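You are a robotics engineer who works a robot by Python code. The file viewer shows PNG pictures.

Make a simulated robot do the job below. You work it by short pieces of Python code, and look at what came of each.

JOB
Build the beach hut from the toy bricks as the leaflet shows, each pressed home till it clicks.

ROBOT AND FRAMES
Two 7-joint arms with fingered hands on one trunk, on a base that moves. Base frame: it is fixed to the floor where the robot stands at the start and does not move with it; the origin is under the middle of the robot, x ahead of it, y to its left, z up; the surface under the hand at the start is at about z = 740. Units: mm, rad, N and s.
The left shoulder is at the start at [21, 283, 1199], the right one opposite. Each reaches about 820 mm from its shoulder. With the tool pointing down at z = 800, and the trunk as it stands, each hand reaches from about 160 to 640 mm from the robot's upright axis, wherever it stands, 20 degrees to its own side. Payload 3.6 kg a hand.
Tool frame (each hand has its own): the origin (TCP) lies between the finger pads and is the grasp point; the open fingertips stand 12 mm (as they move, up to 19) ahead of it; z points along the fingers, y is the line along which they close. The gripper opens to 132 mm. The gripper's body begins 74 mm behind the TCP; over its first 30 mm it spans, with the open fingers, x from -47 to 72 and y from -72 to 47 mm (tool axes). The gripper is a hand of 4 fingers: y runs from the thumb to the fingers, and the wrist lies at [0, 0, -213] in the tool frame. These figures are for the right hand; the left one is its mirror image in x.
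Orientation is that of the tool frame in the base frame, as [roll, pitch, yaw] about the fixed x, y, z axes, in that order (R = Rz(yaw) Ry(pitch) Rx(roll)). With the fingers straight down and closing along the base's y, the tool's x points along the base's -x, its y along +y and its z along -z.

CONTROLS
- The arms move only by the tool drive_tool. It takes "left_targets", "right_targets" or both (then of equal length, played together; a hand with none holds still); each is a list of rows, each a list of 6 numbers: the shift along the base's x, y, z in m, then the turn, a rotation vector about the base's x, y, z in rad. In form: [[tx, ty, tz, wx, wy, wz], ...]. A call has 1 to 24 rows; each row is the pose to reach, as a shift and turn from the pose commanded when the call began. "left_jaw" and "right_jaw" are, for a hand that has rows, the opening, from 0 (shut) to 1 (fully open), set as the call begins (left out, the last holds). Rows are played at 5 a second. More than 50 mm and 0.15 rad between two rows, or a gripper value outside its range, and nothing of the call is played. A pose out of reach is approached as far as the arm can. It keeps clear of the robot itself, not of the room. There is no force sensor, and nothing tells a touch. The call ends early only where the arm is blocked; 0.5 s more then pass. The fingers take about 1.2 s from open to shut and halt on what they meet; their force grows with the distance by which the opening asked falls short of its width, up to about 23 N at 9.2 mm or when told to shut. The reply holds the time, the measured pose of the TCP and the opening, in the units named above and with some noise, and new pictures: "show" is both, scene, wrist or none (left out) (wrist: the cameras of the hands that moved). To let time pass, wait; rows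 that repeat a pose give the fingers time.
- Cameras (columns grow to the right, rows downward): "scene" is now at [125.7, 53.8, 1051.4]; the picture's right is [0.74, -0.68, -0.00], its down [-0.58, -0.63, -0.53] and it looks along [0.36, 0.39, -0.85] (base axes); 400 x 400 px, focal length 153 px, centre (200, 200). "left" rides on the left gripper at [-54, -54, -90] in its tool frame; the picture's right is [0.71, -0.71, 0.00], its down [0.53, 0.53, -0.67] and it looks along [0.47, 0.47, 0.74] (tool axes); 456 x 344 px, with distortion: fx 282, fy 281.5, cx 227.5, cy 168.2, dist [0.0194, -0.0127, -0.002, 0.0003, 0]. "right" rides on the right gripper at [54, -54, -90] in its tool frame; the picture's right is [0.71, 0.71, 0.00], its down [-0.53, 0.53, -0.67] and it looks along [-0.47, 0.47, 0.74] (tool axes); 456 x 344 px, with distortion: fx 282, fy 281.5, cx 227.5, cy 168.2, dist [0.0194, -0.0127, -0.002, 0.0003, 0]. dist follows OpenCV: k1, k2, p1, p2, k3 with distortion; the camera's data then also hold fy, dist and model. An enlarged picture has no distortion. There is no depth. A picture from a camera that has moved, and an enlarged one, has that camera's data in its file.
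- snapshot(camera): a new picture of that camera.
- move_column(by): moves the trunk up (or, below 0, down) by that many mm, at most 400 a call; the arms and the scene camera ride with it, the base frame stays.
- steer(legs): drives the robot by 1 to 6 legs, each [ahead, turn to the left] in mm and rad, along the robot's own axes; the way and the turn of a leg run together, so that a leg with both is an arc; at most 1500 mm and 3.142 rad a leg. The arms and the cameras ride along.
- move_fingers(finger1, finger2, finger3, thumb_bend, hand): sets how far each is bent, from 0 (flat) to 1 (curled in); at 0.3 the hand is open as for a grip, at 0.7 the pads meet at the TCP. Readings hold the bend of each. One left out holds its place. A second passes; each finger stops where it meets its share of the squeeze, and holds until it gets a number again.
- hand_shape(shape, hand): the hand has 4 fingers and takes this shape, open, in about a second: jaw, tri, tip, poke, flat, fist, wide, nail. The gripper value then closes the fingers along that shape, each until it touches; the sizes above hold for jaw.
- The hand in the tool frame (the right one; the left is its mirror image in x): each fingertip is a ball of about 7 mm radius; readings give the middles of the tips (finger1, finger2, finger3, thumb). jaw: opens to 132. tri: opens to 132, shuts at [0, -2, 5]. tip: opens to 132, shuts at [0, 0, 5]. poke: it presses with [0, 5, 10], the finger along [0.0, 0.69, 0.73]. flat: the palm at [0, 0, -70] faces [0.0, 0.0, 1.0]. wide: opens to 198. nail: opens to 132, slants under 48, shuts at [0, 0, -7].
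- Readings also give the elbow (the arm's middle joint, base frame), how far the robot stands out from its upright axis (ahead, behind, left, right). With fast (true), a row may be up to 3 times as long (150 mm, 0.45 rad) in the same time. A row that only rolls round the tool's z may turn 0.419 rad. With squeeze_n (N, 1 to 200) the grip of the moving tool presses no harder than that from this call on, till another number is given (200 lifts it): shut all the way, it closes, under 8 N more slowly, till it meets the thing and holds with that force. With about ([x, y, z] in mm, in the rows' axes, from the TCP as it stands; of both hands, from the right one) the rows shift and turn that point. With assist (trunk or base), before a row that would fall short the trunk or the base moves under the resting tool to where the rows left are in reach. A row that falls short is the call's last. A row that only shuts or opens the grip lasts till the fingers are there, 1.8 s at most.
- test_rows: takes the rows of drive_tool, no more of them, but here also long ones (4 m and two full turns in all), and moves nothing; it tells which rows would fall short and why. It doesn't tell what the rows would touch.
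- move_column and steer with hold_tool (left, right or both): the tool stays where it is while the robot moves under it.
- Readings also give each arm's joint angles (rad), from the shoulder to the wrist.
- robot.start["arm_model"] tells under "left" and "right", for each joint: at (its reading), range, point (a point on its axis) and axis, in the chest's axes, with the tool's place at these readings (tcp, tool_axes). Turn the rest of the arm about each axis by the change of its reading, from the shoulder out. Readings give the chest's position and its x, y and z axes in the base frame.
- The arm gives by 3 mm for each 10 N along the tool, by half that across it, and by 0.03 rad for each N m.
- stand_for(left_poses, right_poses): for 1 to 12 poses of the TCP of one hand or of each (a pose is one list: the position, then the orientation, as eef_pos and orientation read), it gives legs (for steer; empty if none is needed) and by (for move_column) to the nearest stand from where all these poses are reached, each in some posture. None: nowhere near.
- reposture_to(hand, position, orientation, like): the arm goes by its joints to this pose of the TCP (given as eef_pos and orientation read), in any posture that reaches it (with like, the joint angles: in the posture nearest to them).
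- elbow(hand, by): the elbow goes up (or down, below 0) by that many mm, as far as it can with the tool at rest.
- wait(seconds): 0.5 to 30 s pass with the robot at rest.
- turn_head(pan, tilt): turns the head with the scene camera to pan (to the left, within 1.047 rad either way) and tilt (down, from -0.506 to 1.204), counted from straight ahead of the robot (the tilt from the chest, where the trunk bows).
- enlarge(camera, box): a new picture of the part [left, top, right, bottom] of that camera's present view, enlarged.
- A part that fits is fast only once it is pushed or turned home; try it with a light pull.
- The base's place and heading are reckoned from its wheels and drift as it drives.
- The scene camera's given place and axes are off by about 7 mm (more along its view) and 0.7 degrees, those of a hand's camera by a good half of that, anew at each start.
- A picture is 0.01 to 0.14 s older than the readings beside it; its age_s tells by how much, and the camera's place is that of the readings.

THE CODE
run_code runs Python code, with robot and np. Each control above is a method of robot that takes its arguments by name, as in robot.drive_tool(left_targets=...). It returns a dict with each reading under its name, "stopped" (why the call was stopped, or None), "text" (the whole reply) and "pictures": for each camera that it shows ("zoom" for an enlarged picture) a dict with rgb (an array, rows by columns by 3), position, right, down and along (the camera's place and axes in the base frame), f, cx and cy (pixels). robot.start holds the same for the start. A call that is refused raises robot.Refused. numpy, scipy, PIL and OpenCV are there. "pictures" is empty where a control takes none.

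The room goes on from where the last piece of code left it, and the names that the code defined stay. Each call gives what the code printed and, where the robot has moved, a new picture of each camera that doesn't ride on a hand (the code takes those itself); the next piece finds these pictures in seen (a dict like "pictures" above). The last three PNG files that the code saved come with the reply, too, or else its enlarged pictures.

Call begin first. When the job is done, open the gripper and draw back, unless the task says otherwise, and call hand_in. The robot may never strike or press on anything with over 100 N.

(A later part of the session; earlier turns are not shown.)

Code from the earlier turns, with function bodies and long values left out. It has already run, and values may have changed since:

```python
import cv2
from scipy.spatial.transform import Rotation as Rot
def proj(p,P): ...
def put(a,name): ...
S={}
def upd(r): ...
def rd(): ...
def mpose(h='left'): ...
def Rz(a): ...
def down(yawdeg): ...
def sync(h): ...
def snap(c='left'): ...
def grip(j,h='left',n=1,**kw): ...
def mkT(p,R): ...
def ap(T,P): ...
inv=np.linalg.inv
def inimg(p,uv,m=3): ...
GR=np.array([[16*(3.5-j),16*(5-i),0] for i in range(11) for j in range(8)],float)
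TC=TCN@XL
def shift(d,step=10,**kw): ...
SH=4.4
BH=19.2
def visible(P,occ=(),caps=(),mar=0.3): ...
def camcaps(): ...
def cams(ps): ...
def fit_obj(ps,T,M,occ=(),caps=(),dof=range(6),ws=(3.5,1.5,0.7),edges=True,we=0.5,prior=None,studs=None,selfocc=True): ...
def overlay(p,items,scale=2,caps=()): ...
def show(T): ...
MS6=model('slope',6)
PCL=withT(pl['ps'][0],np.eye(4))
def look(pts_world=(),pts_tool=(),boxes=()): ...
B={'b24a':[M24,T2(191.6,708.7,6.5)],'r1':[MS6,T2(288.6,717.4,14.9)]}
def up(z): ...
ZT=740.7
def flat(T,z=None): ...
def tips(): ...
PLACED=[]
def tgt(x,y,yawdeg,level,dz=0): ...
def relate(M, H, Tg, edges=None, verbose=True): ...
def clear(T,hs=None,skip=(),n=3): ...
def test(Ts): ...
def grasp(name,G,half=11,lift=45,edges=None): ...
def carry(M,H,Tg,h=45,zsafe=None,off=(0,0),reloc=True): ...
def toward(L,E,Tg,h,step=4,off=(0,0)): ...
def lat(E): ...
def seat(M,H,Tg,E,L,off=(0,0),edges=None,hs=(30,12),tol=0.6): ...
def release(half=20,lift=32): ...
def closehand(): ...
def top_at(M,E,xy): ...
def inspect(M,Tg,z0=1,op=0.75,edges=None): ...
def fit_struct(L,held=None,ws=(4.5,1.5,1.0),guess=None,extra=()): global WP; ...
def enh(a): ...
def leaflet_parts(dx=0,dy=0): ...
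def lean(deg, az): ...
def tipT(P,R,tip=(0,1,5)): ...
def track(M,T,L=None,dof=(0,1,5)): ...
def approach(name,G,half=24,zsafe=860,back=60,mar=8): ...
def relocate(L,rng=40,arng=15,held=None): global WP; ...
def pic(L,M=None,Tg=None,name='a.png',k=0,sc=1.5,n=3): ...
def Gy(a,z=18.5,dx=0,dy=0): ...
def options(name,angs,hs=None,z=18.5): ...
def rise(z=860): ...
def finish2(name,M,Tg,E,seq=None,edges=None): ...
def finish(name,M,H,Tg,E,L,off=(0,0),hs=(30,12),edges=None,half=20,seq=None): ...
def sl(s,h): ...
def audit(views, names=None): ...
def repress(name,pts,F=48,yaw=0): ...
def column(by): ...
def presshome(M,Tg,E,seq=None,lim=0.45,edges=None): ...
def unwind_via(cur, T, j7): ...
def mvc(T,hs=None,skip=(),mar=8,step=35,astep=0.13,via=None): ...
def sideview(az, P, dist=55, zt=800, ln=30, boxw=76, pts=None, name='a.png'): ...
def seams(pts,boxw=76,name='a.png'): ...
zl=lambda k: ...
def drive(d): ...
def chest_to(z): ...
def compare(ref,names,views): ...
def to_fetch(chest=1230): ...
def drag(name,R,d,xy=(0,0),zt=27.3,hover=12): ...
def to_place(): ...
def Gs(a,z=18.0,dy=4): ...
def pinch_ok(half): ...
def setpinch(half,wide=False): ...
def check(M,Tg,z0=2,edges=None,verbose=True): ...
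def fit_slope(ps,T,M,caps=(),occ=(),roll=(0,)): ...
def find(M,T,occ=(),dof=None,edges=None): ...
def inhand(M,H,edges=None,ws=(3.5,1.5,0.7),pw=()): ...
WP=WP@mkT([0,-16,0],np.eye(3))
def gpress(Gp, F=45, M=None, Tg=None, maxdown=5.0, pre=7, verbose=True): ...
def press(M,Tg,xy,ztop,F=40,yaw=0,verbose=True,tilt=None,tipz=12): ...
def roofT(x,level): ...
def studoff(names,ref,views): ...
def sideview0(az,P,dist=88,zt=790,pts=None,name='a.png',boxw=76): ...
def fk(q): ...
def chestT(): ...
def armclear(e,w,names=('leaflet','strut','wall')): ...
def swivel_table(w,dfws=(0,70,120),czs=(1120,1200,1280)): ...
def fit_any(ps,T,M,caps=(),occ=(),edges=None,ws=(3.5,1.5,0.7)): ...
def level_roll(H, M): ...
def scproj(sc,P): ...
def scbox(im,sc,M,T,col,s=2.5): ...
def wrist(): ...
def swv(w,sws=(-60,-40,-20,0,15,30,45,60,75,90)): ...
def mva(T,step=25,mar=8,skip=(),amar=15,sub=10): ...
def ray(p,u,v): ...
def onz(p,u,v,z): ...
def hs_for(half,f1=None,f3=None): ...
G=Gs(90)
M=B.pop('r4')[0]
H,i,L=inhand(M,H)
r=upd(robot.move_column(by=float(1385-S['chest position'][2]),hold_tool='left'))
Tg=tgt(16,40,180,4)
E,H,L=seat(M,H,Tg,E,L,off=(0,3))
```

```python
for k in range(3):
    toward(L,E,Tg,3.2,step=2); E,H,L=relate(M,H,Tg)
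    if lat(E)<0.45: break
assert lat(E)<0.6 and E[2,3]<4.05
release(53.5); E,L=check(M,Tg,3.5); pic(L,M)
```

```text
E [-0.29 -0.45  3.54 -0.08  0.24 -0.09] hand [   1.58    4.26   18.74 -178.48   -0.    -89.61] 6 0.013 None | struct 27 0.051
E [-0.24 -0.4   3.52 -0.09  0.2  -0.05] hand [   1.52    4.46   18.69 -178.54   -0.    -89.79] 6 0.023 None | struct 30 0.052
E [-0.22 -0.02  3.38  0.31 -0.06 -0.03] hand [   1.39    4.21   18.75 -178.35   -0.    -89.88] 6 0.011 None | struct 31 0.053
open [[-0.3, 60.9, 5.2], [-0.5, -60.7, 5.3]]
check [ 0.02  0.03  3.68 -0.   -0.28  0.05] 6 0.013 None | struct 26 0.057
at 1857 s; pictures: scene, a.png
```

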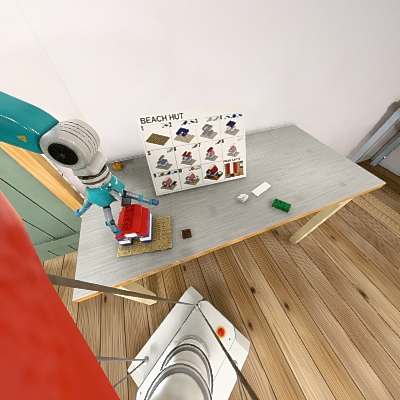

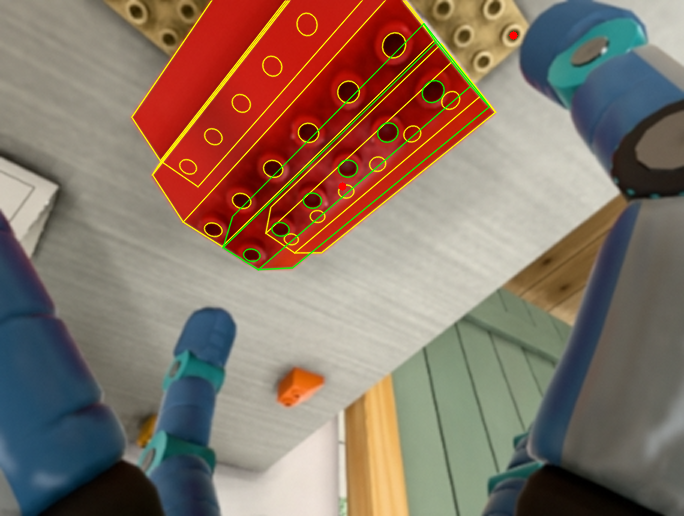

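```python
NOST={'r3','r4'}
def all_studs(): return np.vstack([GR]+[ap(t,m['studs']) for n,m,t in PLACED if n not in NOST])
T3,T4=tgt(16,8,0,4),tgt(16,40,180,4)
PLACED[-1]=('r3',MS6,T3@up(2.5)); PLACED.append(('r4',MS6,T4@up(2.5)))
shift([0,0,12]); setpinch(19.4)
mvc(WP@up(28)@roofT(40,4),step=20)
L=look(); Ts,j=fit_struct(L); print(j); pic(L,n=2,name='b.png')
ok=gpress(up(3.4)@roofT(40,4),F=45,maxdown=9)
print(ok)
p=snap(); put(cv2.resize(p['rgb'],None,fx=2,fy=2),'a.png')
```

```text
{'nr': 13, 'er': 0.028, 'ne': 0, 'ee': None}
press [[-1.2, 0.5, 0.5], [0.3, 1.0, -0.6, 10], [0.6, 1.7, -4.7, 16], [0.7, -0.3, -5.3, 34], [0.9, -1.9, -7.8, 38], [1.0, -1.8, -8.0, 46]] [[0.0, 33.5, 7.1], [0.9, -26.4, 3.9]]
True
at 1876 s; pictures: scene, b.png, a.png
```

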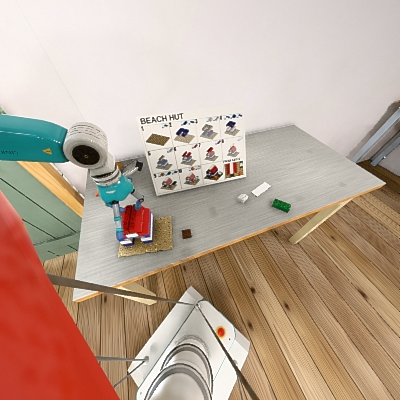

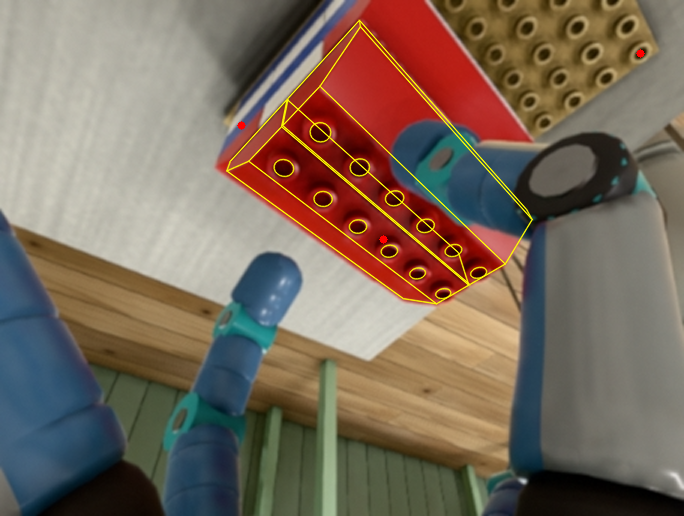

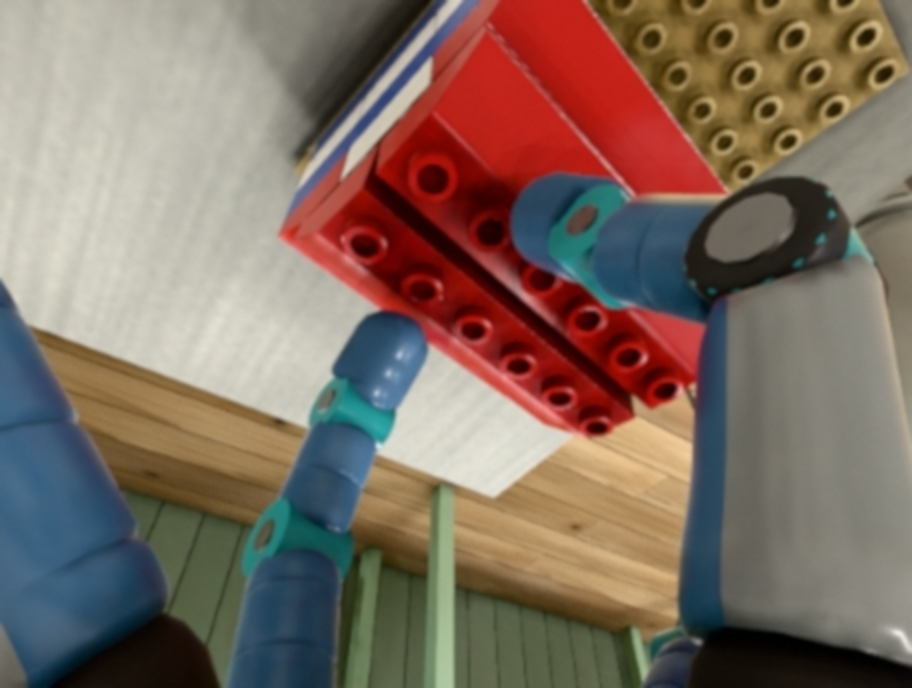

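```python
FIXROLL=False
PLACED[-2]=('r3',MS6,T3); PLACED[-1]=('r4',MS6,T4)
def ridge(views=((0,10,24,150),),guess=2):
    out={}
    for yw,dx,dy,dz in views:
        mvc(WP@mkT([dx,dy,dz],down(yw)),mar=5)
        L=look([ap(WP,np.array([[-32,0,96],[64,48,96],[-32,48,96],[64,0,96.]]))]); Ts,j=fit_struct(L)
        for n,m,t in PLACED:
            if n in('r3','r4'):
                best=None
                for z_,dy_ in[(guess,0),(guess,-1.5),(0,0)]:
                    Tc,i=fit_obj(L['ps'][1:],Ts@t@mkT([0,dy_,z_],np.eye(3)),m,caps=L['caps'],edges=False,ws=(3.0,1.2),prior=[.003,.003,.003,30,0.3,0.3])
                    if best is None or i['nr']>best[1]['nr']: best=(Tc,i)
                Tc,i=best; E=inv(Ts@t)@Tc; d=ap(t@E,m['studs'])-ap(t,m['studs']); d=d[np.argsort(ap(t,m['studs'])[:,0])][[0,-1]]
                print(yw,n,i['nr'],j['nr'],'front/back stud offsets',np.round(d,2).tolist()); out[n]=d
    put(cv2.resize(L['ps'][1]['rgb'],None,fx=2,fy=2),'a.png'); return out,L
shift([0,0,15]); setpinch(45)
o,L=ridge(((0,10,24,135),))
```

```text
WEAK structure fit {'nr': 4, 'er': 0.04, 'ne': 0, 'ee': None}
0 r3 5 4 front/back stud offsets [[1.32, -2.88, 6.38], [1.28, -2.95, 3.79]]
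0 r4 6 4 front/back stud offsets [[1.29, 1.95, 6.35], [1.24, 1.8, 3.62]]
at 1879 s; pictures: scene, a.png
```

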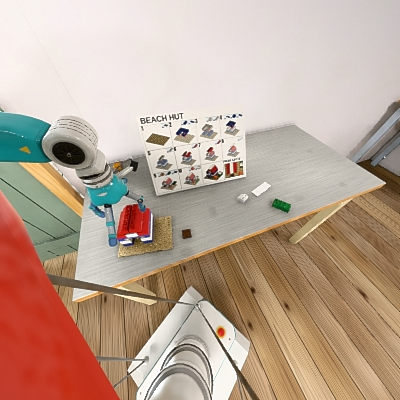

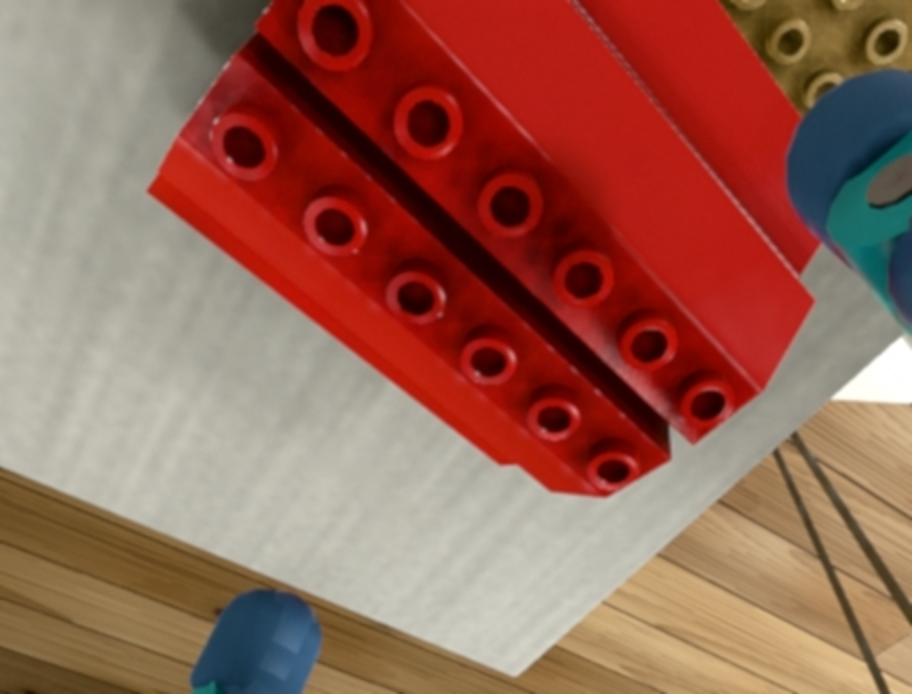

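```python
setpinch(16)
PLACED[-2]=('r3',MS6,T3@up(2.5)); PLACED[-1]=('r4',MS6,T4@up(2.5))
mvc(WP@up(28)@roofT(-10,4),step=20,mar=4)
ok=gpress(up(8.3)@roofT(-10,4),F=45,maxdown=12)
print(ok)
p=snap(); put(cv2.resize(p['rgb'],None,fx=2,fy=2),'b.png')
PLACED[-2]=('r3',MS6,T3); PLACED[-1]=('r4',MS6,T4)
shift([0,0,15]); setpinch(45)
o,L=ridge(((0,0,10,135),))
```

```text
WEAK structure fit {'nr': 3, 'er': 0.004, 'ne': 0, 'ee': None}
Traceback (most recent call last):
  File "code156", line 5, in <module>
    ok=gpress(up(8.3)@roofT(-10,4),F=45,maxdown=12)
  File "code120", line 9, in gpress
    Tr,L,ok,mvd=meas(); assert ok,'no structure fit'
                               ^^
AssertionError: no structure fit
at 1883 s; pictures: scene
```

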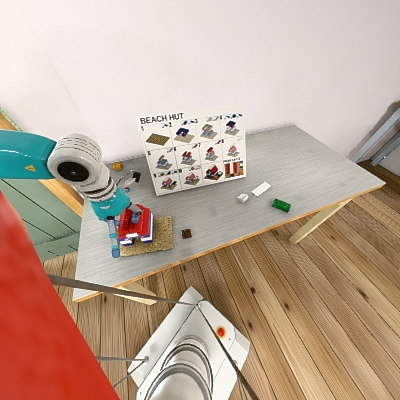

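```python
L=look(); Ts,j=fit_struct(L); print(j, show(inv(WP)@L['Tt']))
im=overlay(L['ps'][0],[],2); pc=cams([L['ps'][0]])[0]
for uv in proj(pc,ap(inv(L['Wc'])@WP,GR)): cv2.circle(im,tuple(int(np.clip(v,-1e4,1e4)) for v in (uv+0.5)*2),3,(255,0,0),-1)
put(im,'a.png')
```

```text
WEAK structure fit {'nr': 3, 'er': 0.011, 'ne': 0, 'ee': None}
{'nr': 3, 'er': 0.011, 'ne': 0, 'ee': None} [  -9.71   24.98  113.72 -179.74   -0.   -179.96]
at 1883 s; pictures: scene, a.png
```

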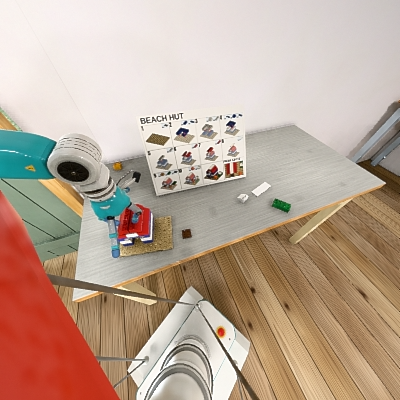

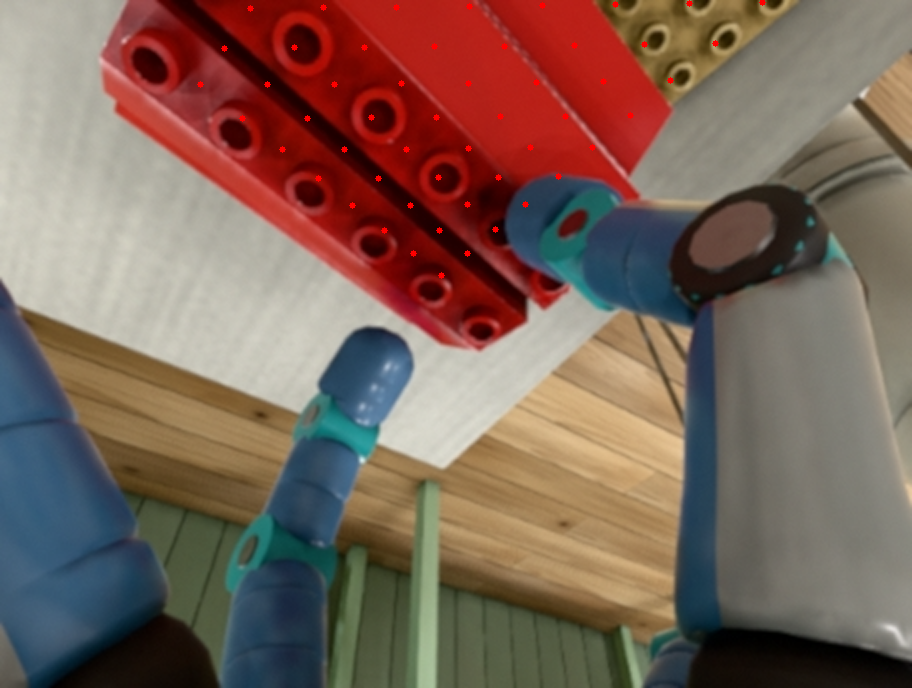

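```python
def roofL(x,level,ln=10): 
    T=roofT(x,level); return mkT(T[:3,3],lean(ln,180)@T[:3,:3])
mvc(WP@up(24)@roofL(10,4),step=15,mar=3)
L=look(); Ts,j=fit_struct(L); print(j,show(WP))
mvc(WP@up(24)@roofL(-10,4),step=15,mar=3)
L=look(); Ts,j=fit_struct(L); print(j,show(WP)); pic(L,n=2,name='c.png')
assert j['nr']>=7
ok=gpress(up(8.3)@roofL(-10,4),F=45,maxdown=12)
print(ok)
p=snap(); put(cv2.resize(p['rgb'],None,fx=2,fy=2),'b.png')
PLACED[-2]=('r3',MS6,T3); PLACED[-1]=('r4',MS6,T4)
shift([0,0,15]); setpinch(45)
o,L=ridge(((0,35,10,135),))
```

```text
{'nr': 9, 'er': 0.033, 'ne': 0, 'ee': None} [272.56 553.64 750.62   0.06   0.11  -0.48]
{'nr': 10, 'er': 0.038, 'ne': 0, 'ee': None} [272.04 553.9  750.85   0.06   0.16  -0.54]
press [[-0.3, -0.1, -0.1], [0.2, 0.6, -1.1, 10], [0.6, 2.2, -4.4, 19], [0.8, 0.3, -7.4, 29], [-0.2, -3.0, -11.4, 33], [-0.7, -3.1, -11.0, 48]] [[-0.1, 34.9, 9.0], [0.4, -24.4, 4.8]]
True
WEAK structure fit {'nr': 4, 'er': 0.022, 'ne': 0, 'ee': None}
0 r3 6 4 front/back stud offsets [[-0.87, -1.82, 2.49], [-0.88, -1.84, 3.69]]
0 r4 6 4 front/back stud offsets [[-0.75, 2.37, 2.65], [-0.76, 2.58, 3.95]]
at 1904 s; pictures: scene, c.png, b.png, a.png
```

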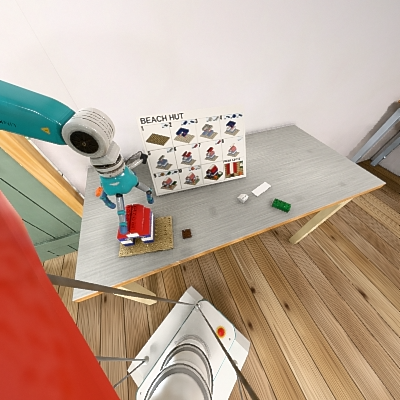

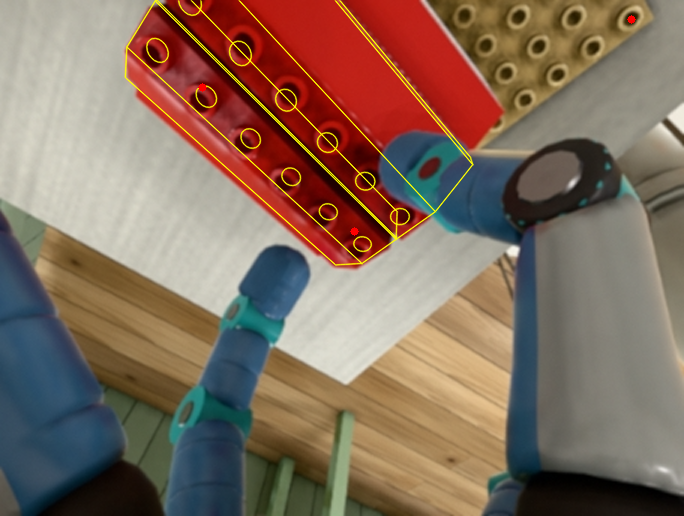

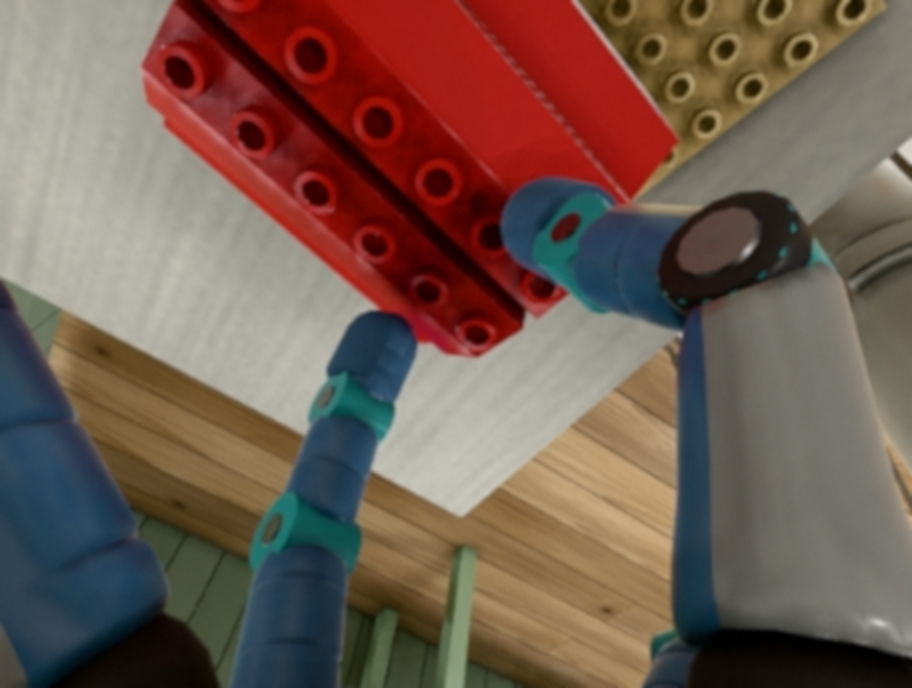

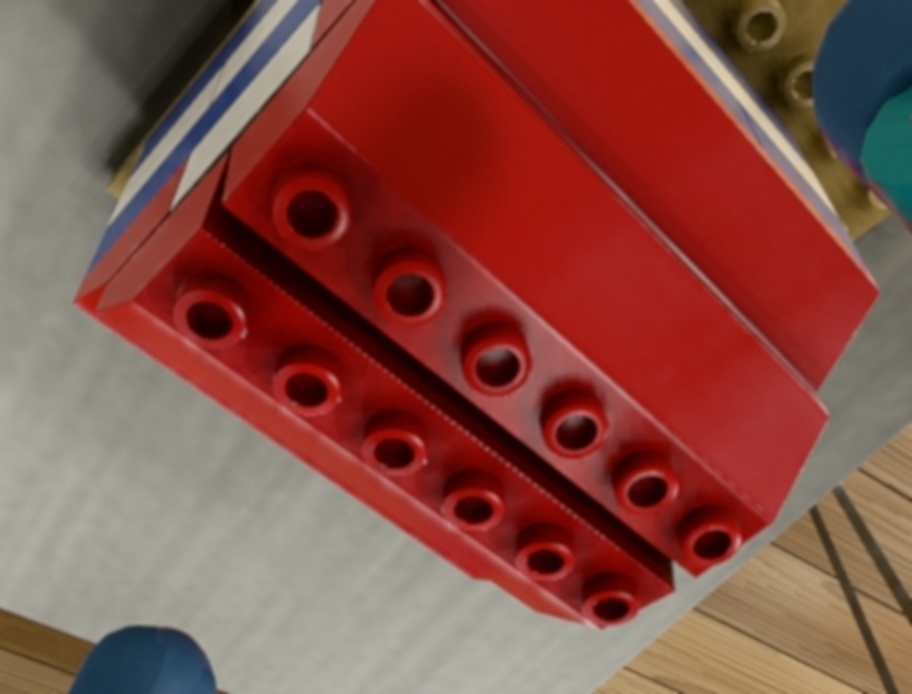

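```python
def nvis(Gp,extra=()):
    Ts=inv(Gp@TC); st=all_studs(); oc=[(m,Ts@t) for n,m,t in PLACED]+[(m,Ts@t) for m,t in extra]
    vis=np.ones(len(st),bool); cp=camcaps()
    for off in([3,0,0],[-3,0,0],[0,3,0],[0,-3,0]): vis&=visible(ap(Ts,st+off),oc,cp,mar=-0.5)
    return int((vis&inimg(PCL,proj(PCL,ap(Ts,st)),6)).sum())
closehand()
for x in(-11,35,40):
    for y in(13,35):
        print(x,y,[(yw,nvis(mkT([x,y,110],down(yw)))) for yw in(30,0,-30,-60,-90,-120)])
```

```text
-11 13 [(30, 12), (0, 6), (-30, 3), (-60, 11), (-90, 19), (-120, 23)]
-11 35 [(30, 10), (0, 3), (-30, 1), (-60, 9), (-90, 13), (-120, 21)]
35 13 [(30, 14), (0, 18), (-30, 2), (-60, 0), (-90, 4), (-120, 7)]
35 35 [(30, 17), (0, 9), (-30, 0), (-60, 0), (-90, 0), (-120, 6)]
40 13 [(30, 15), (0, 18), (-30, 3), (-60, 0), (-90, 2), (-120, 6)]
40 35 [(30, 18), (0, 12), (-30, 0), (-60, 0), (-90, 0), (-120, 5)]
at 1910 s; pictures: scene
```

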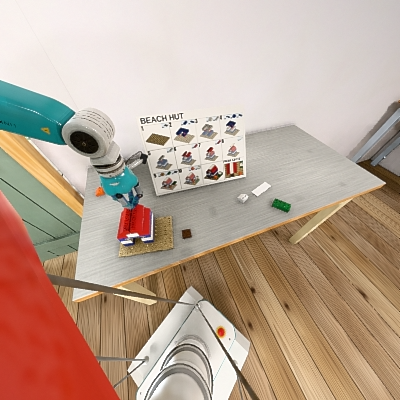

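```python
PLACED[-2]=('r3',MS6,T3@up(1.5)); PLACED[-1]=('r4',MS6,T4@up(1.5))
def pressP(x,y,ztop,yaw,F=48,maxdown=7,tipz=11.5,R=None):
    Gp=mkT([x,y,ztop+tipz],down(yaw) if R is None else R)
    cur=inv(WP)@mkT(*mpose())
    if Rot.from_matrix(cur[:3,:3].T@Gp[:3,:3]).magnitude()>0.3 or np.linalg.norm((cur-Gp)[:2,3])>25:
        zs=max(cur[2,3],Gp[2,3]+16)
        mvc(WP@mkT([x,y,Gp[2,3]+16],Gp[:3,:3]),via=[WP@mkT([cur[0,3],cur[1,3],zs],cur[:3,:3]),WP@mkT([x,y,zs],Gp[:3,:3])],step=20,mar=3)
    if not gpress(Gp,F,maxdown=maxdown): raise RuntimeError('press guard')
pressP(32,14.3,96+3.3,0)
pressP(32,34.0,96+3.5,0)
pressP(-16,33.3,96+2.3,-90)
pressP(-16,14.8,96+2.2,-90)
p=snap(); put(cv2.resize(p['rgb'],None,fx=2,fy=2),'b.png')
PLACED[-2]=('r3',MS6,T3); PLACED[-1]=('r4',MS6,T4)
shift([0,0,15]); grip(0.8)
o,L=ridge(((-90,0,35,135),(0,45,5,135)),guess=1)
```

```text
press [[-0.1, 0.1, 2.0], [-1.0, -0.1, 0.9, 9], [-1.0, 1.8, -2.2, 19], [-1.6, 1.3, -2.5, 38], [-1.8, 1.1, -3.2, 47]] [[0.0, 5.9, 7.1], [0.0, -5.9, 5.3]]
press [[-2.0, 0.8, 1.4], [-1.9, 0.6, 0.9, 12], [-1.9, -1.5, -2.2, 21], [-2.1, -2.2, -2.6, 40], [-2.2, -1.8, -2.6, 50]] [[0.5, 6.0, 7.3], [0.0, -5.9, 5.3]]
STOPPED: stopped (left hand): the arm was blocked; the commanded pose is now the measured one
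press [[0.1, -0.6, 1.9], [0.4, -0.7, 1.3, 11], [0.4, -0.9, -0.2, 26], [3.4, -0.7, -1.8, 41], [5.2, -0.9, -0.5, 54], 'GUARD'] [[0.3, 2.7, 6.0], [0.0, -5.6, 3.7]]
Traceback (most recent call last):
  File "code160", line 12, in <module>
    pressP(-16,33.3,96+2.3,-90)
    ~~~~~~^^^^^^^^^^^^^^^^^^^^^
  File "code160", line 9, in pressP
    if not gpress(Gp,F,maxdown=maxdown): raise RuntimeError('press guard')
                                         ^^^^^^^^^^^^^^^^^^^^^^^^^^^^^^^^^
RuntimeError: press guard
at 1946 s; pictures: scene
```

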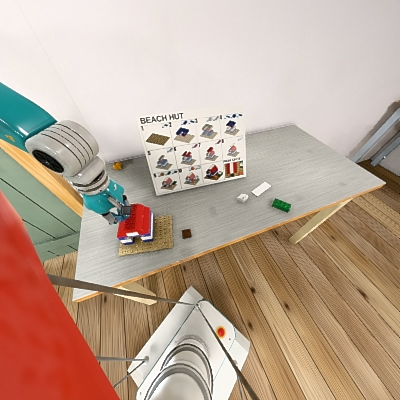

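```python
print(S['left_joint angles'],tips())
PLACED[-2]=('r3',MS6,T3); PLACED[-1]=('r4',MS6,T4)
shift([0,0,15]); grip(0.8)
o,L=ridge(((-90,0,35,135),),guess=1); put(cv2.resize(L['ps'][1]['rgb'],None,fx=2,fy=2),'b.png')
o,L=ridge(((0,45,5,135),),guess=1)
```

```text
[0.169, 1.276, -1.213, 2.155, -2.559, 1.014, -1.133] [[-5.9, -0.5, 6.9], [-0.2, 2.9, 4.6], [8.1, 0.2, 7.3], [0.0, -5.6, 3.7]]
-90 r3 6 12 front/back stud offsets [[0.64, -0.1, 0.29], [0.64, -0.03, -0.14]]
-90 r4 6 12 front/back stud offsets [[0.54, -0.67, 0.58], [0.53, -0.5, 0.17]]
0 r3 6 10 front/back stud offsets [[-0.54, 0.33, -0.12], [-0.54, 0.33, 0.4]]
0 r4 6 10 front/back stud offsets [[-0.72, -0.15, -0.03], [-0.72, -0.06, 0.57]]
at 1953 s; pictures: scene, b.png, a.png
```

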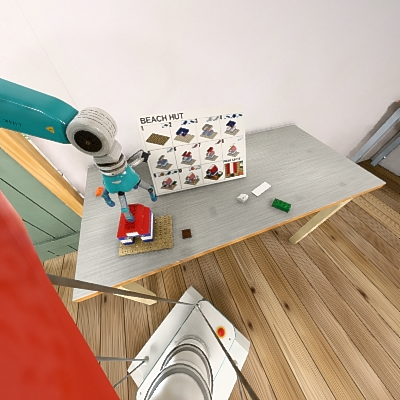

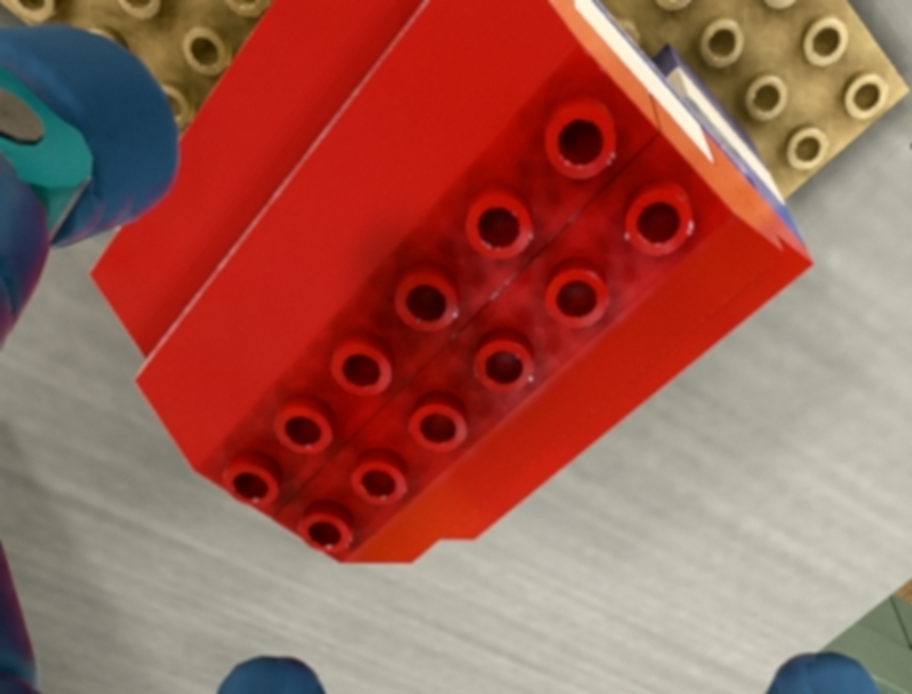

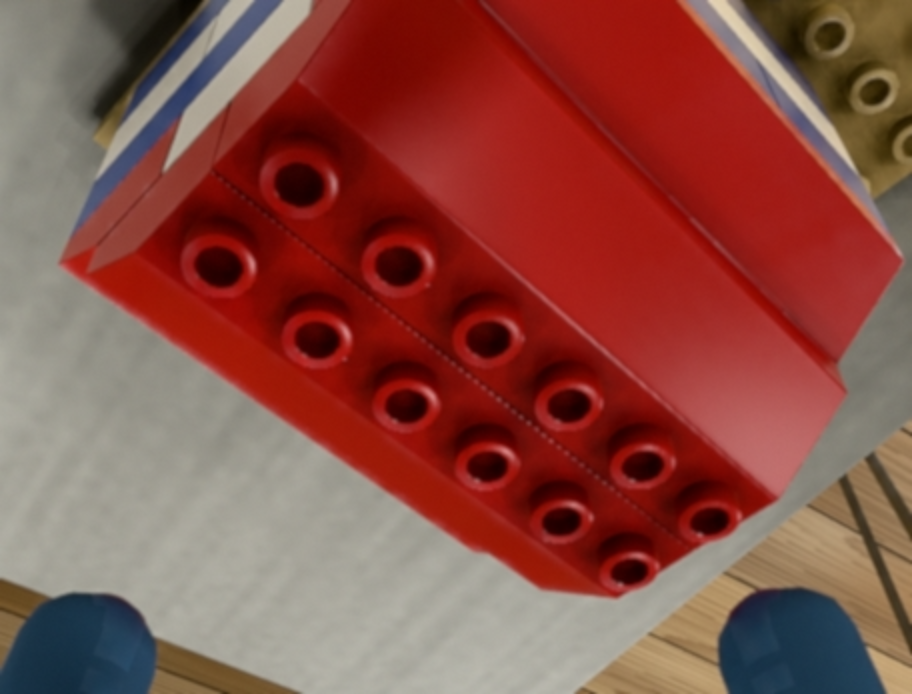

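```python
upd(robot.hand_shape(shape='wide',hand='left')); rd(); setpinch(19.4)
mvc(WP@up(22)@roofL(38,4,5),step=20,mar=3)
ok=gpress(roofL(38,4,5),F=45,maxdown=8); print(ok)
shift([0,0,8]); setpinch(19.4)
mvc(WP@up(18)@roofL(-8,4),step=15,mar=3)
ok=gpress(roofL(-8,4),F=45,maxdown=8); print(ok)
shift([0,0,15]); setpinch(45)
o,L=ridge(((0,45,5,135),),guess=0.3); put(cv2.resize(L['ps'][1]['rgb'],None,fx=2,fy=2),'b.png')
o,L=ridge(((-90,0,35,135),),guess=0.3)
```

```text
press [[-0.7, 1.4, -0.3], [0.4, 1.4, -1.1, 11], [0.5, 3.1, -2.8, 25], [0.2, -0.5, -6.5, 33], [-0.1, 0.1, -6.6, 46]] [[0.0, 31.4, 7.2], [-0.4, -28.4, 3.3]]
True
press [[0.2, 1.8, 0.1], [0.5, 2.9, -3.3, 2], [0.4, 3.6, -3.3, 22], [0.0, 0.6, -8.2, 26], 'GUARD'] [[0.3, 31.8, 5.5], [-0.2, -30.7, 3.1]]
False
0 r3 6 5 front/back stud offsets [[-0.15, -0.21, 0.78], [-0.16, -0.32, 1.34]]
0 r4 6 5 front/back stud offsets [[-0.24, -0.04, 0.97], [-0.24, -0.13, 1.49]]
-90 r3 6 14 front/back stud offsets [[0.21, 0.1, -0.24], [0.21, 0.03, 0.02]]
-90 r4 6 14 front/back stud offsets [[0.1, 0.07, 0.52], [0.1, 0.14, 0.35]]
at 1994 s; pictures: scene, b.png, a.png
```

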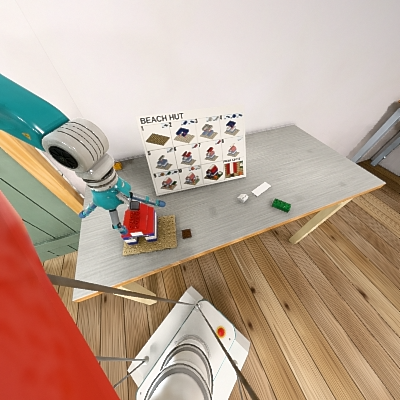

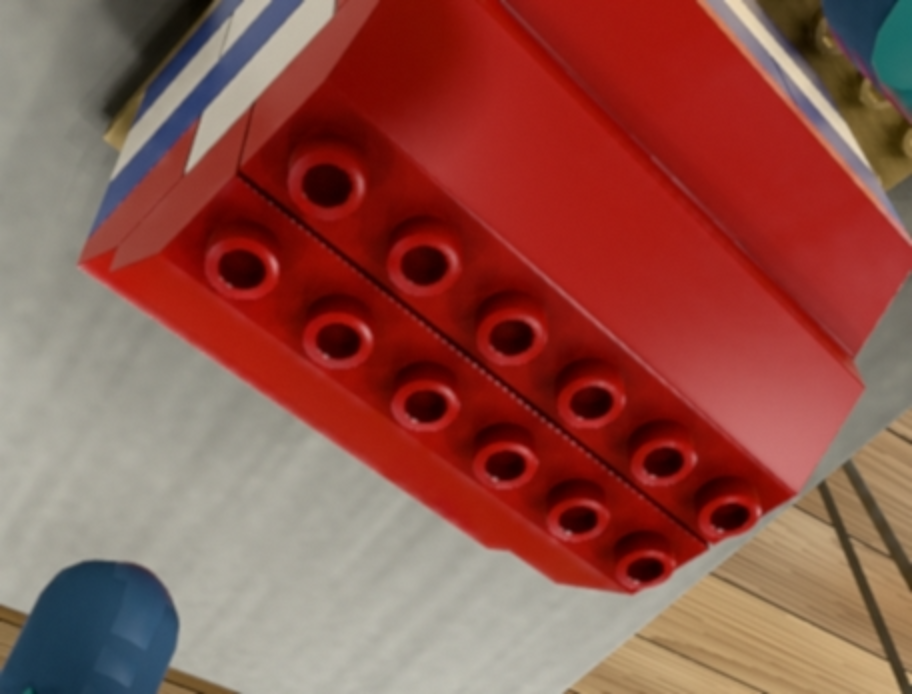

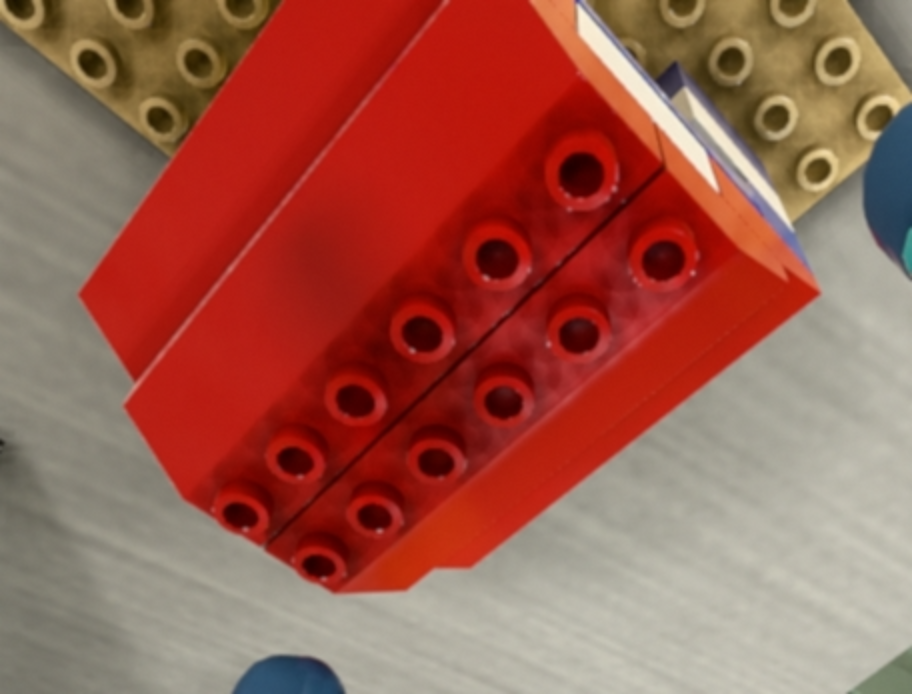

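```python
print(show(WP))
z4=-SH+4*BH
p=sideview0(180,[-32,24,z4],dist=80,zt=WP[2,3]+75,pts=[[-32,0,z4],[-32,24,z4],[-32,48,z4]],name='a.png',boxw=90) if False else None
def frontview(pts,name,az=180,P=(-32,24,72.4),dist=45,dz=15,ln=28,boxw=80):
    return sideview(az,list(P),dist=dist,zt=WP[2,3]+P[2]+dz,ln=ln,boxw=boxw,pts=pts,name=name)
for az in(180,):
    R=lean(28,az)@down(az+45); Pw=ap(WP,[-32,24,z4]); a=np.radians(az)
    T=mkT([Pw[0]+45*np.cos(a),Pw[1]+45*np.sin(a),Pw[2]+15],R); print(test([T]),clear(T))
    R=down(az+45); T=mkT([Pw[0]+80*np.cos(a),Pw[1]+80*np.sin(a),Pw[2]-10],R); print(test([T]),clear(T))
p=sideview(-90,[16,-8,z4],dist=55,zt=WP[2,3]+z4+15,pts=[[-26,-8,z4],[16,-8,z4],[58,-8,z4]],name='b.png')
```

```text
[274.94 539.95 751.22   0.04  -0.07  -0.25]
every row is in reach [(14.0, 'r3', 'f2'), (22.9, 'r2', 'f2'), (30.1, 'w26c', 'f2')]
every row is in reach [(24.4, 'r1', 'f3'), (25.1, 'r4', 'f3'), (27.5, 'r2', 'f2')]
at 1997 s; pictures: scene, b.png
```

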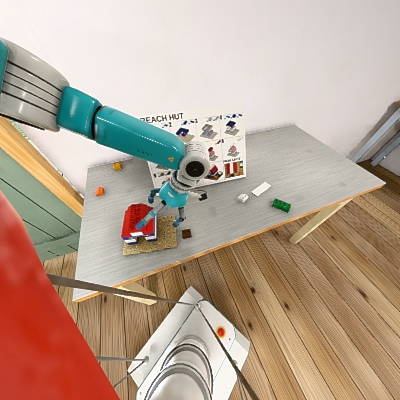

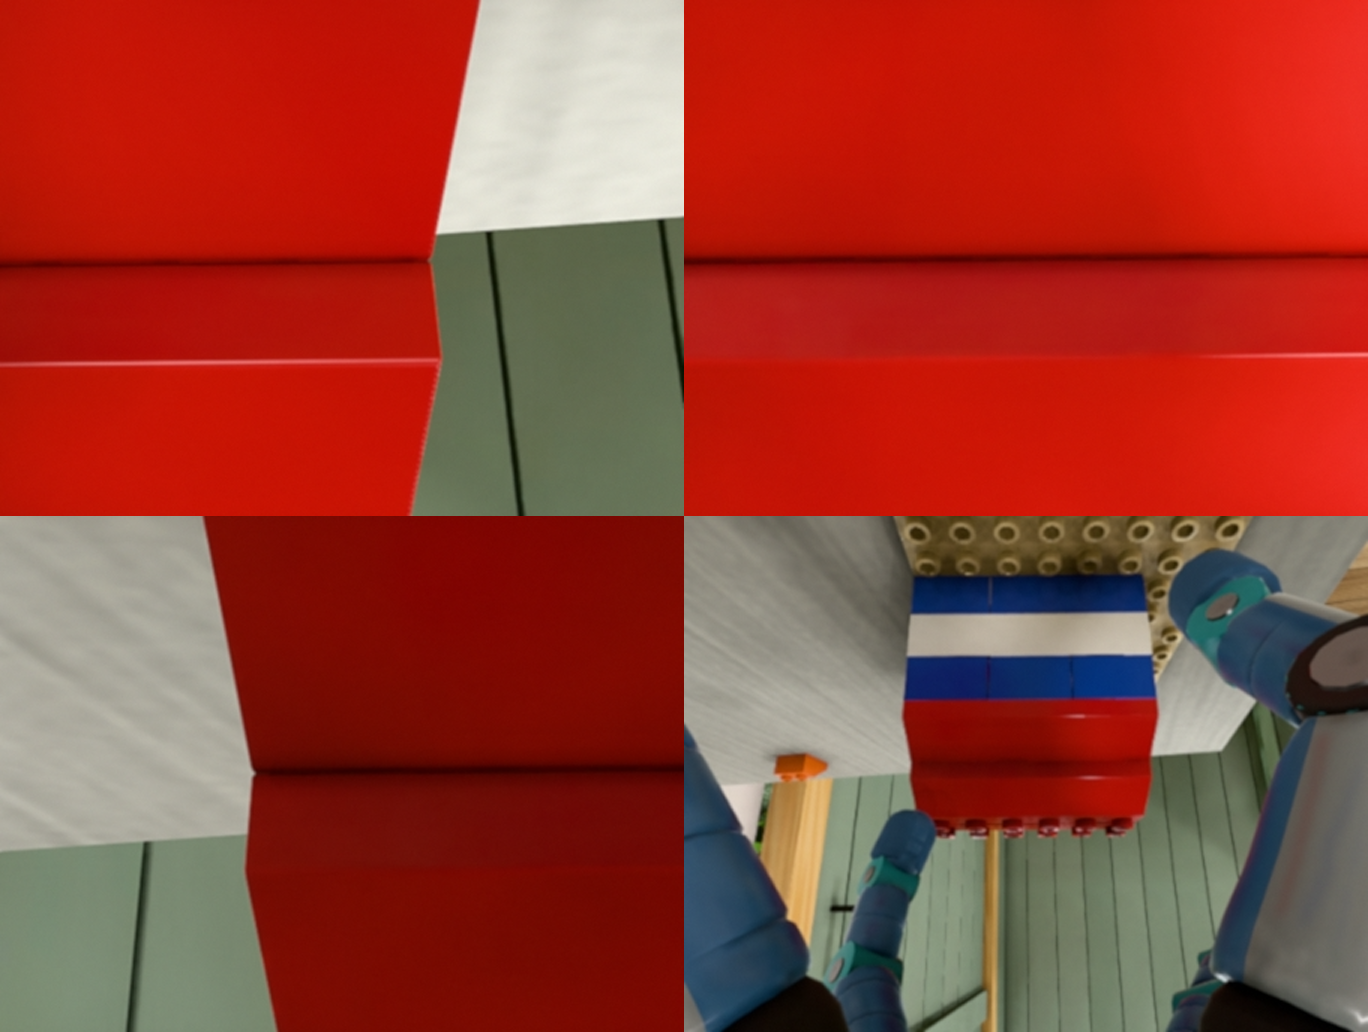

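```python
mvc(WP@mkT([-20,-10,160],down(-60)),step=25)
az=180; R=lean(28,az)@down(-135); Pw=ap(WP,[-32,24,z4])
T=mkT([Pw[0]-48,Pw[1],Pw[2]+15],R)
mvc(T,via=[mkT([T[0,3],T[1,3],WP[2,3]+160],R)],step=25)
p=seams([[-32,2,z4],[-32,24,z4],[-32,46,z4]],76,'a.png'); print(S['left_joint angles'])
```

```text
[0.836, 0.517, -2.367, 1.986, -2.866, 1.524, -0.691]
at 2002 s; pictures: scene, a.png
```

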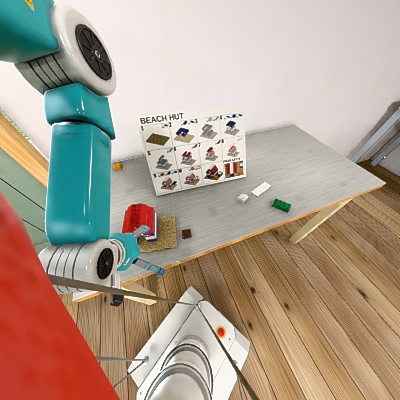

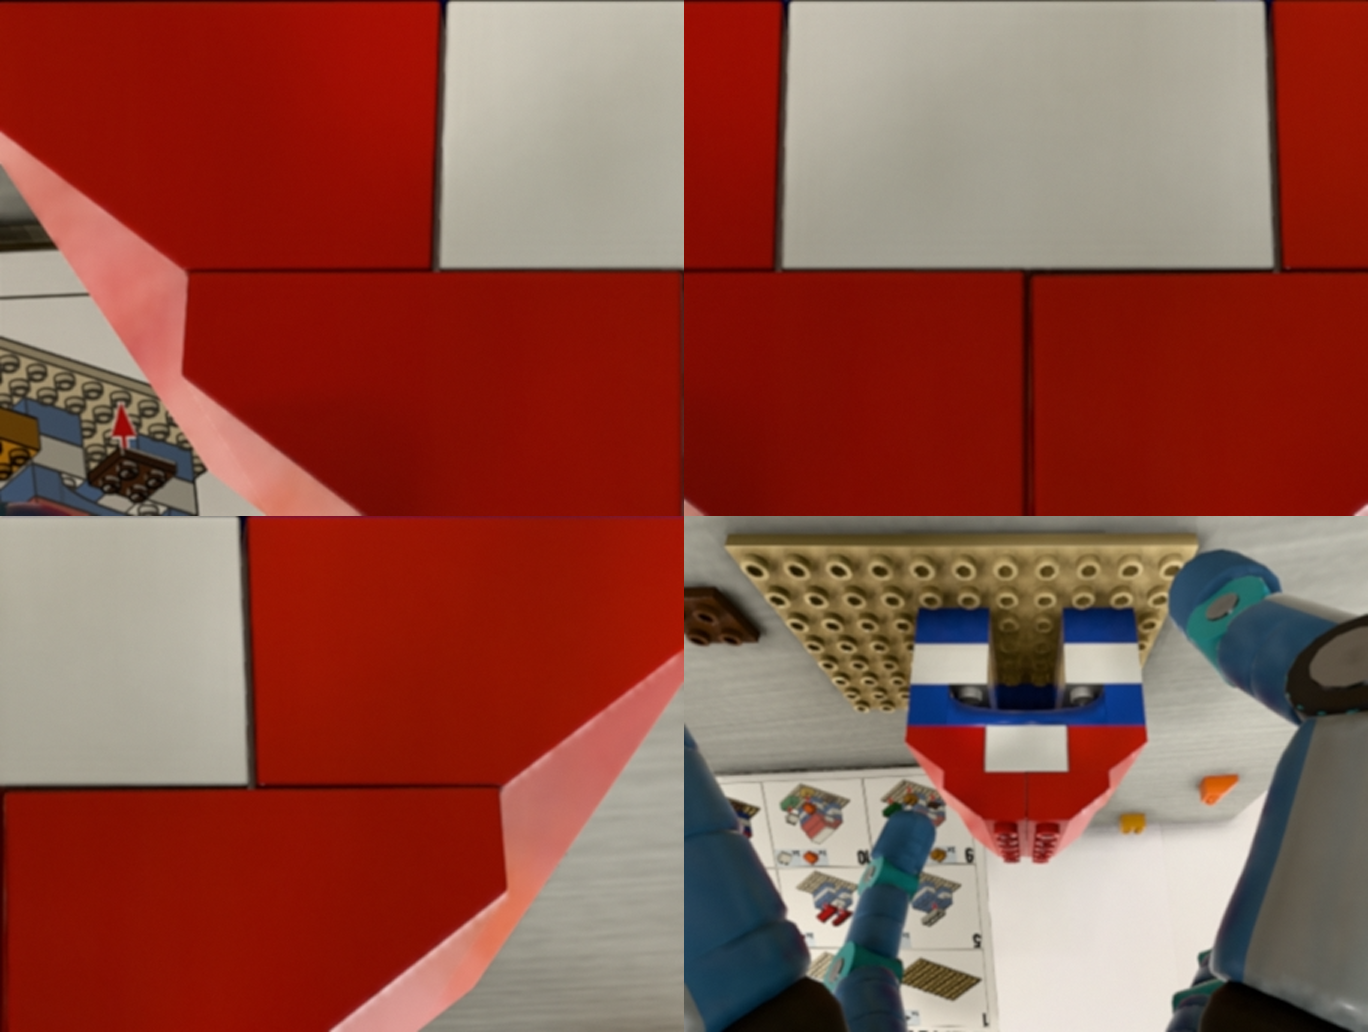

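```python
cur=mkT(*mpose())
mvc(WP@mkT([-10,30,150],down(-90)),via=[mkT([cur[0,3],cur[1,3],WP[2,3]+150],cur[:3,:3])],step=25)
print(S['left_joint angles'],S['left_elbow'])
closehand()
pressP(0,32,96.2,-90,F=43,maxdown=5)
pressP(32,32,96.2,0,F=46,maxdown=5)
print(S['left_joint angles'],S['left_elbow'])
shift([0,0,15]); grip(0.8)
o,L=ridge(((0,45,5,135),),guess=0.3)
```

```text
[0.901, 1.253, -2.051, 2.183, -2.602, 0.798, -0.684] [400.3, 697.3, 1334.4]
press [[0.4, -0.2, 2.2], [0.5, -0.7, 1.4, 11], [1.3, -0.4, 0.4, 27], [1.2, -0.7, 0.0, 44]] [[-0.4, 3.1, 4.5], [0.4, -5.3, 4.4]]
press [[0.6, -0.4, 3.0], [0.1, -0.2, 1.8, 9], [-0.6, -0.2, 0.7, 25], [-1.3, -0.4, 0.1, 44]] [[0.9, 7.0, 7.0], [0.2, -5.9, 5.0]]
[0.545, 1.283, -1.604, 1.979, -2.416, 0.787, 0.471] [379.8, 749.1, 1303.4]
0 r3 6 10 front/back stud offsets [[-0.44, 0.79, -0.41], [-0.44, 0.95, -0.37]]
0 r4 6 10 front/back stud offsets [[-0.4, 0.7, -0.47], [-0.4, 0.78, -0.19]]
at 2037 s; pictures: scene, a.png
```

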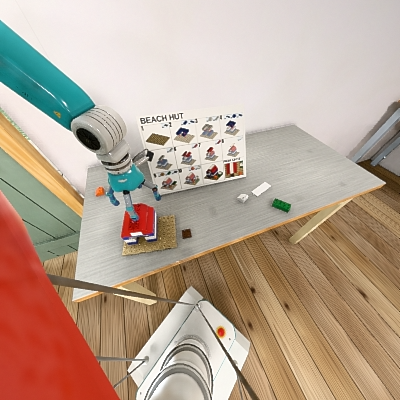

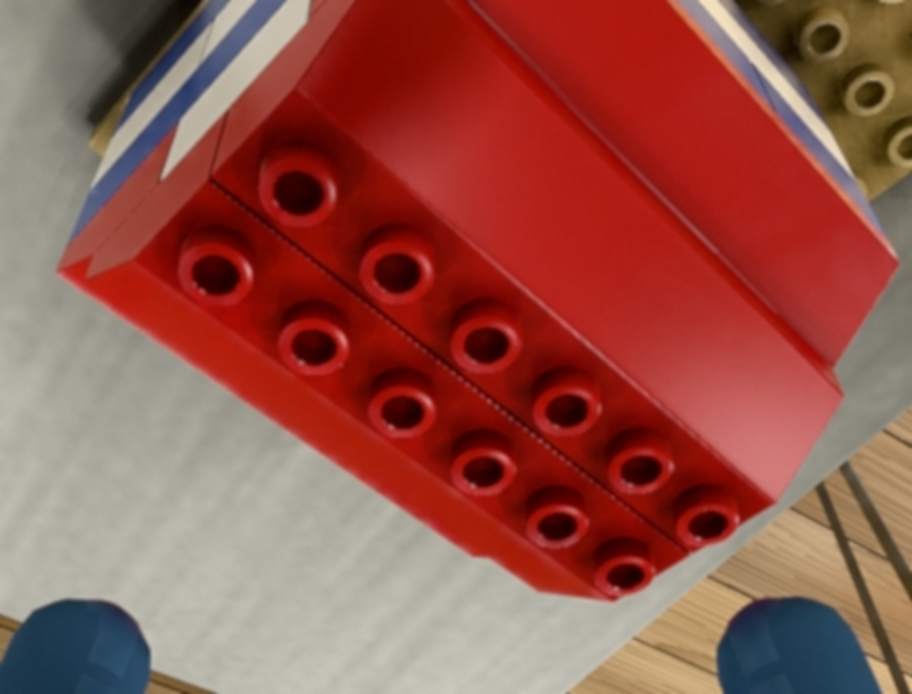

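```python
NOST=set(); PLACED[-2]=('r3',MS6,T3); PLACED[-1]=('r4',MS6,T4)
shift([0,0,20]); upd(robot.hand_shape(shape='wide',hand='left')); rd(); setpinch(22.5)
to_fetch(1230)
M,T=B['tile']; T=flat(T,ZT)@mkT([0,0,0],Rz(np.pi)); B['tile'][1]=T
G=Gy(0,12.0); Tq=T@G; print(show(Tq),clear(Tq,None,['tile','table']),test([up(60)@Tq,Tq]))
mva(up(55)@Tq,step=50,sub=25)
L=look([ap(T,M['V']+np.sign(M['V']*[1,1,0])*10)]); put(overlay(L['ps'][1],[(M,inv(L['Wc'])@T,(0,255,0))],2),'a.png')
print(M['V'])
```

```text
base [-17.4, 345.5, -0.861] [345.1, 264.9, 959.5]
chest [-16.2, 343.3, 1229.5] [345.0, 264.4, 800.5]
[409.   67.6 752.7 180.    0.  118.5] [(1.5, 'wslope', 'f3'), (18.9, 'green', 'f4'), (27.8, 'foot', 'f2')] every row is in reach
[407.3, 66.1, 806.9] [1.066, 0.499, -1.318, 1.267, -1.925, 1.292, -0.794] [454.8, 337.9, 1111.2] [122, 125, 283]
[[-47.75 -15.75   0.  ]
 [-47.75  15.75   0.  ]
 [-47.75  15.75   6.4 ]
 [-47.75 -15.75   6.4 ]
 [ 47.75 -15.75   0.  ]
 [ 47.75  15.75   0.  ]
 [ 47.75  15.75   6.4 ]
 [ 47.75 -15.75   6.4 ]]
at 2054 s; pictures: scene, a.png
```

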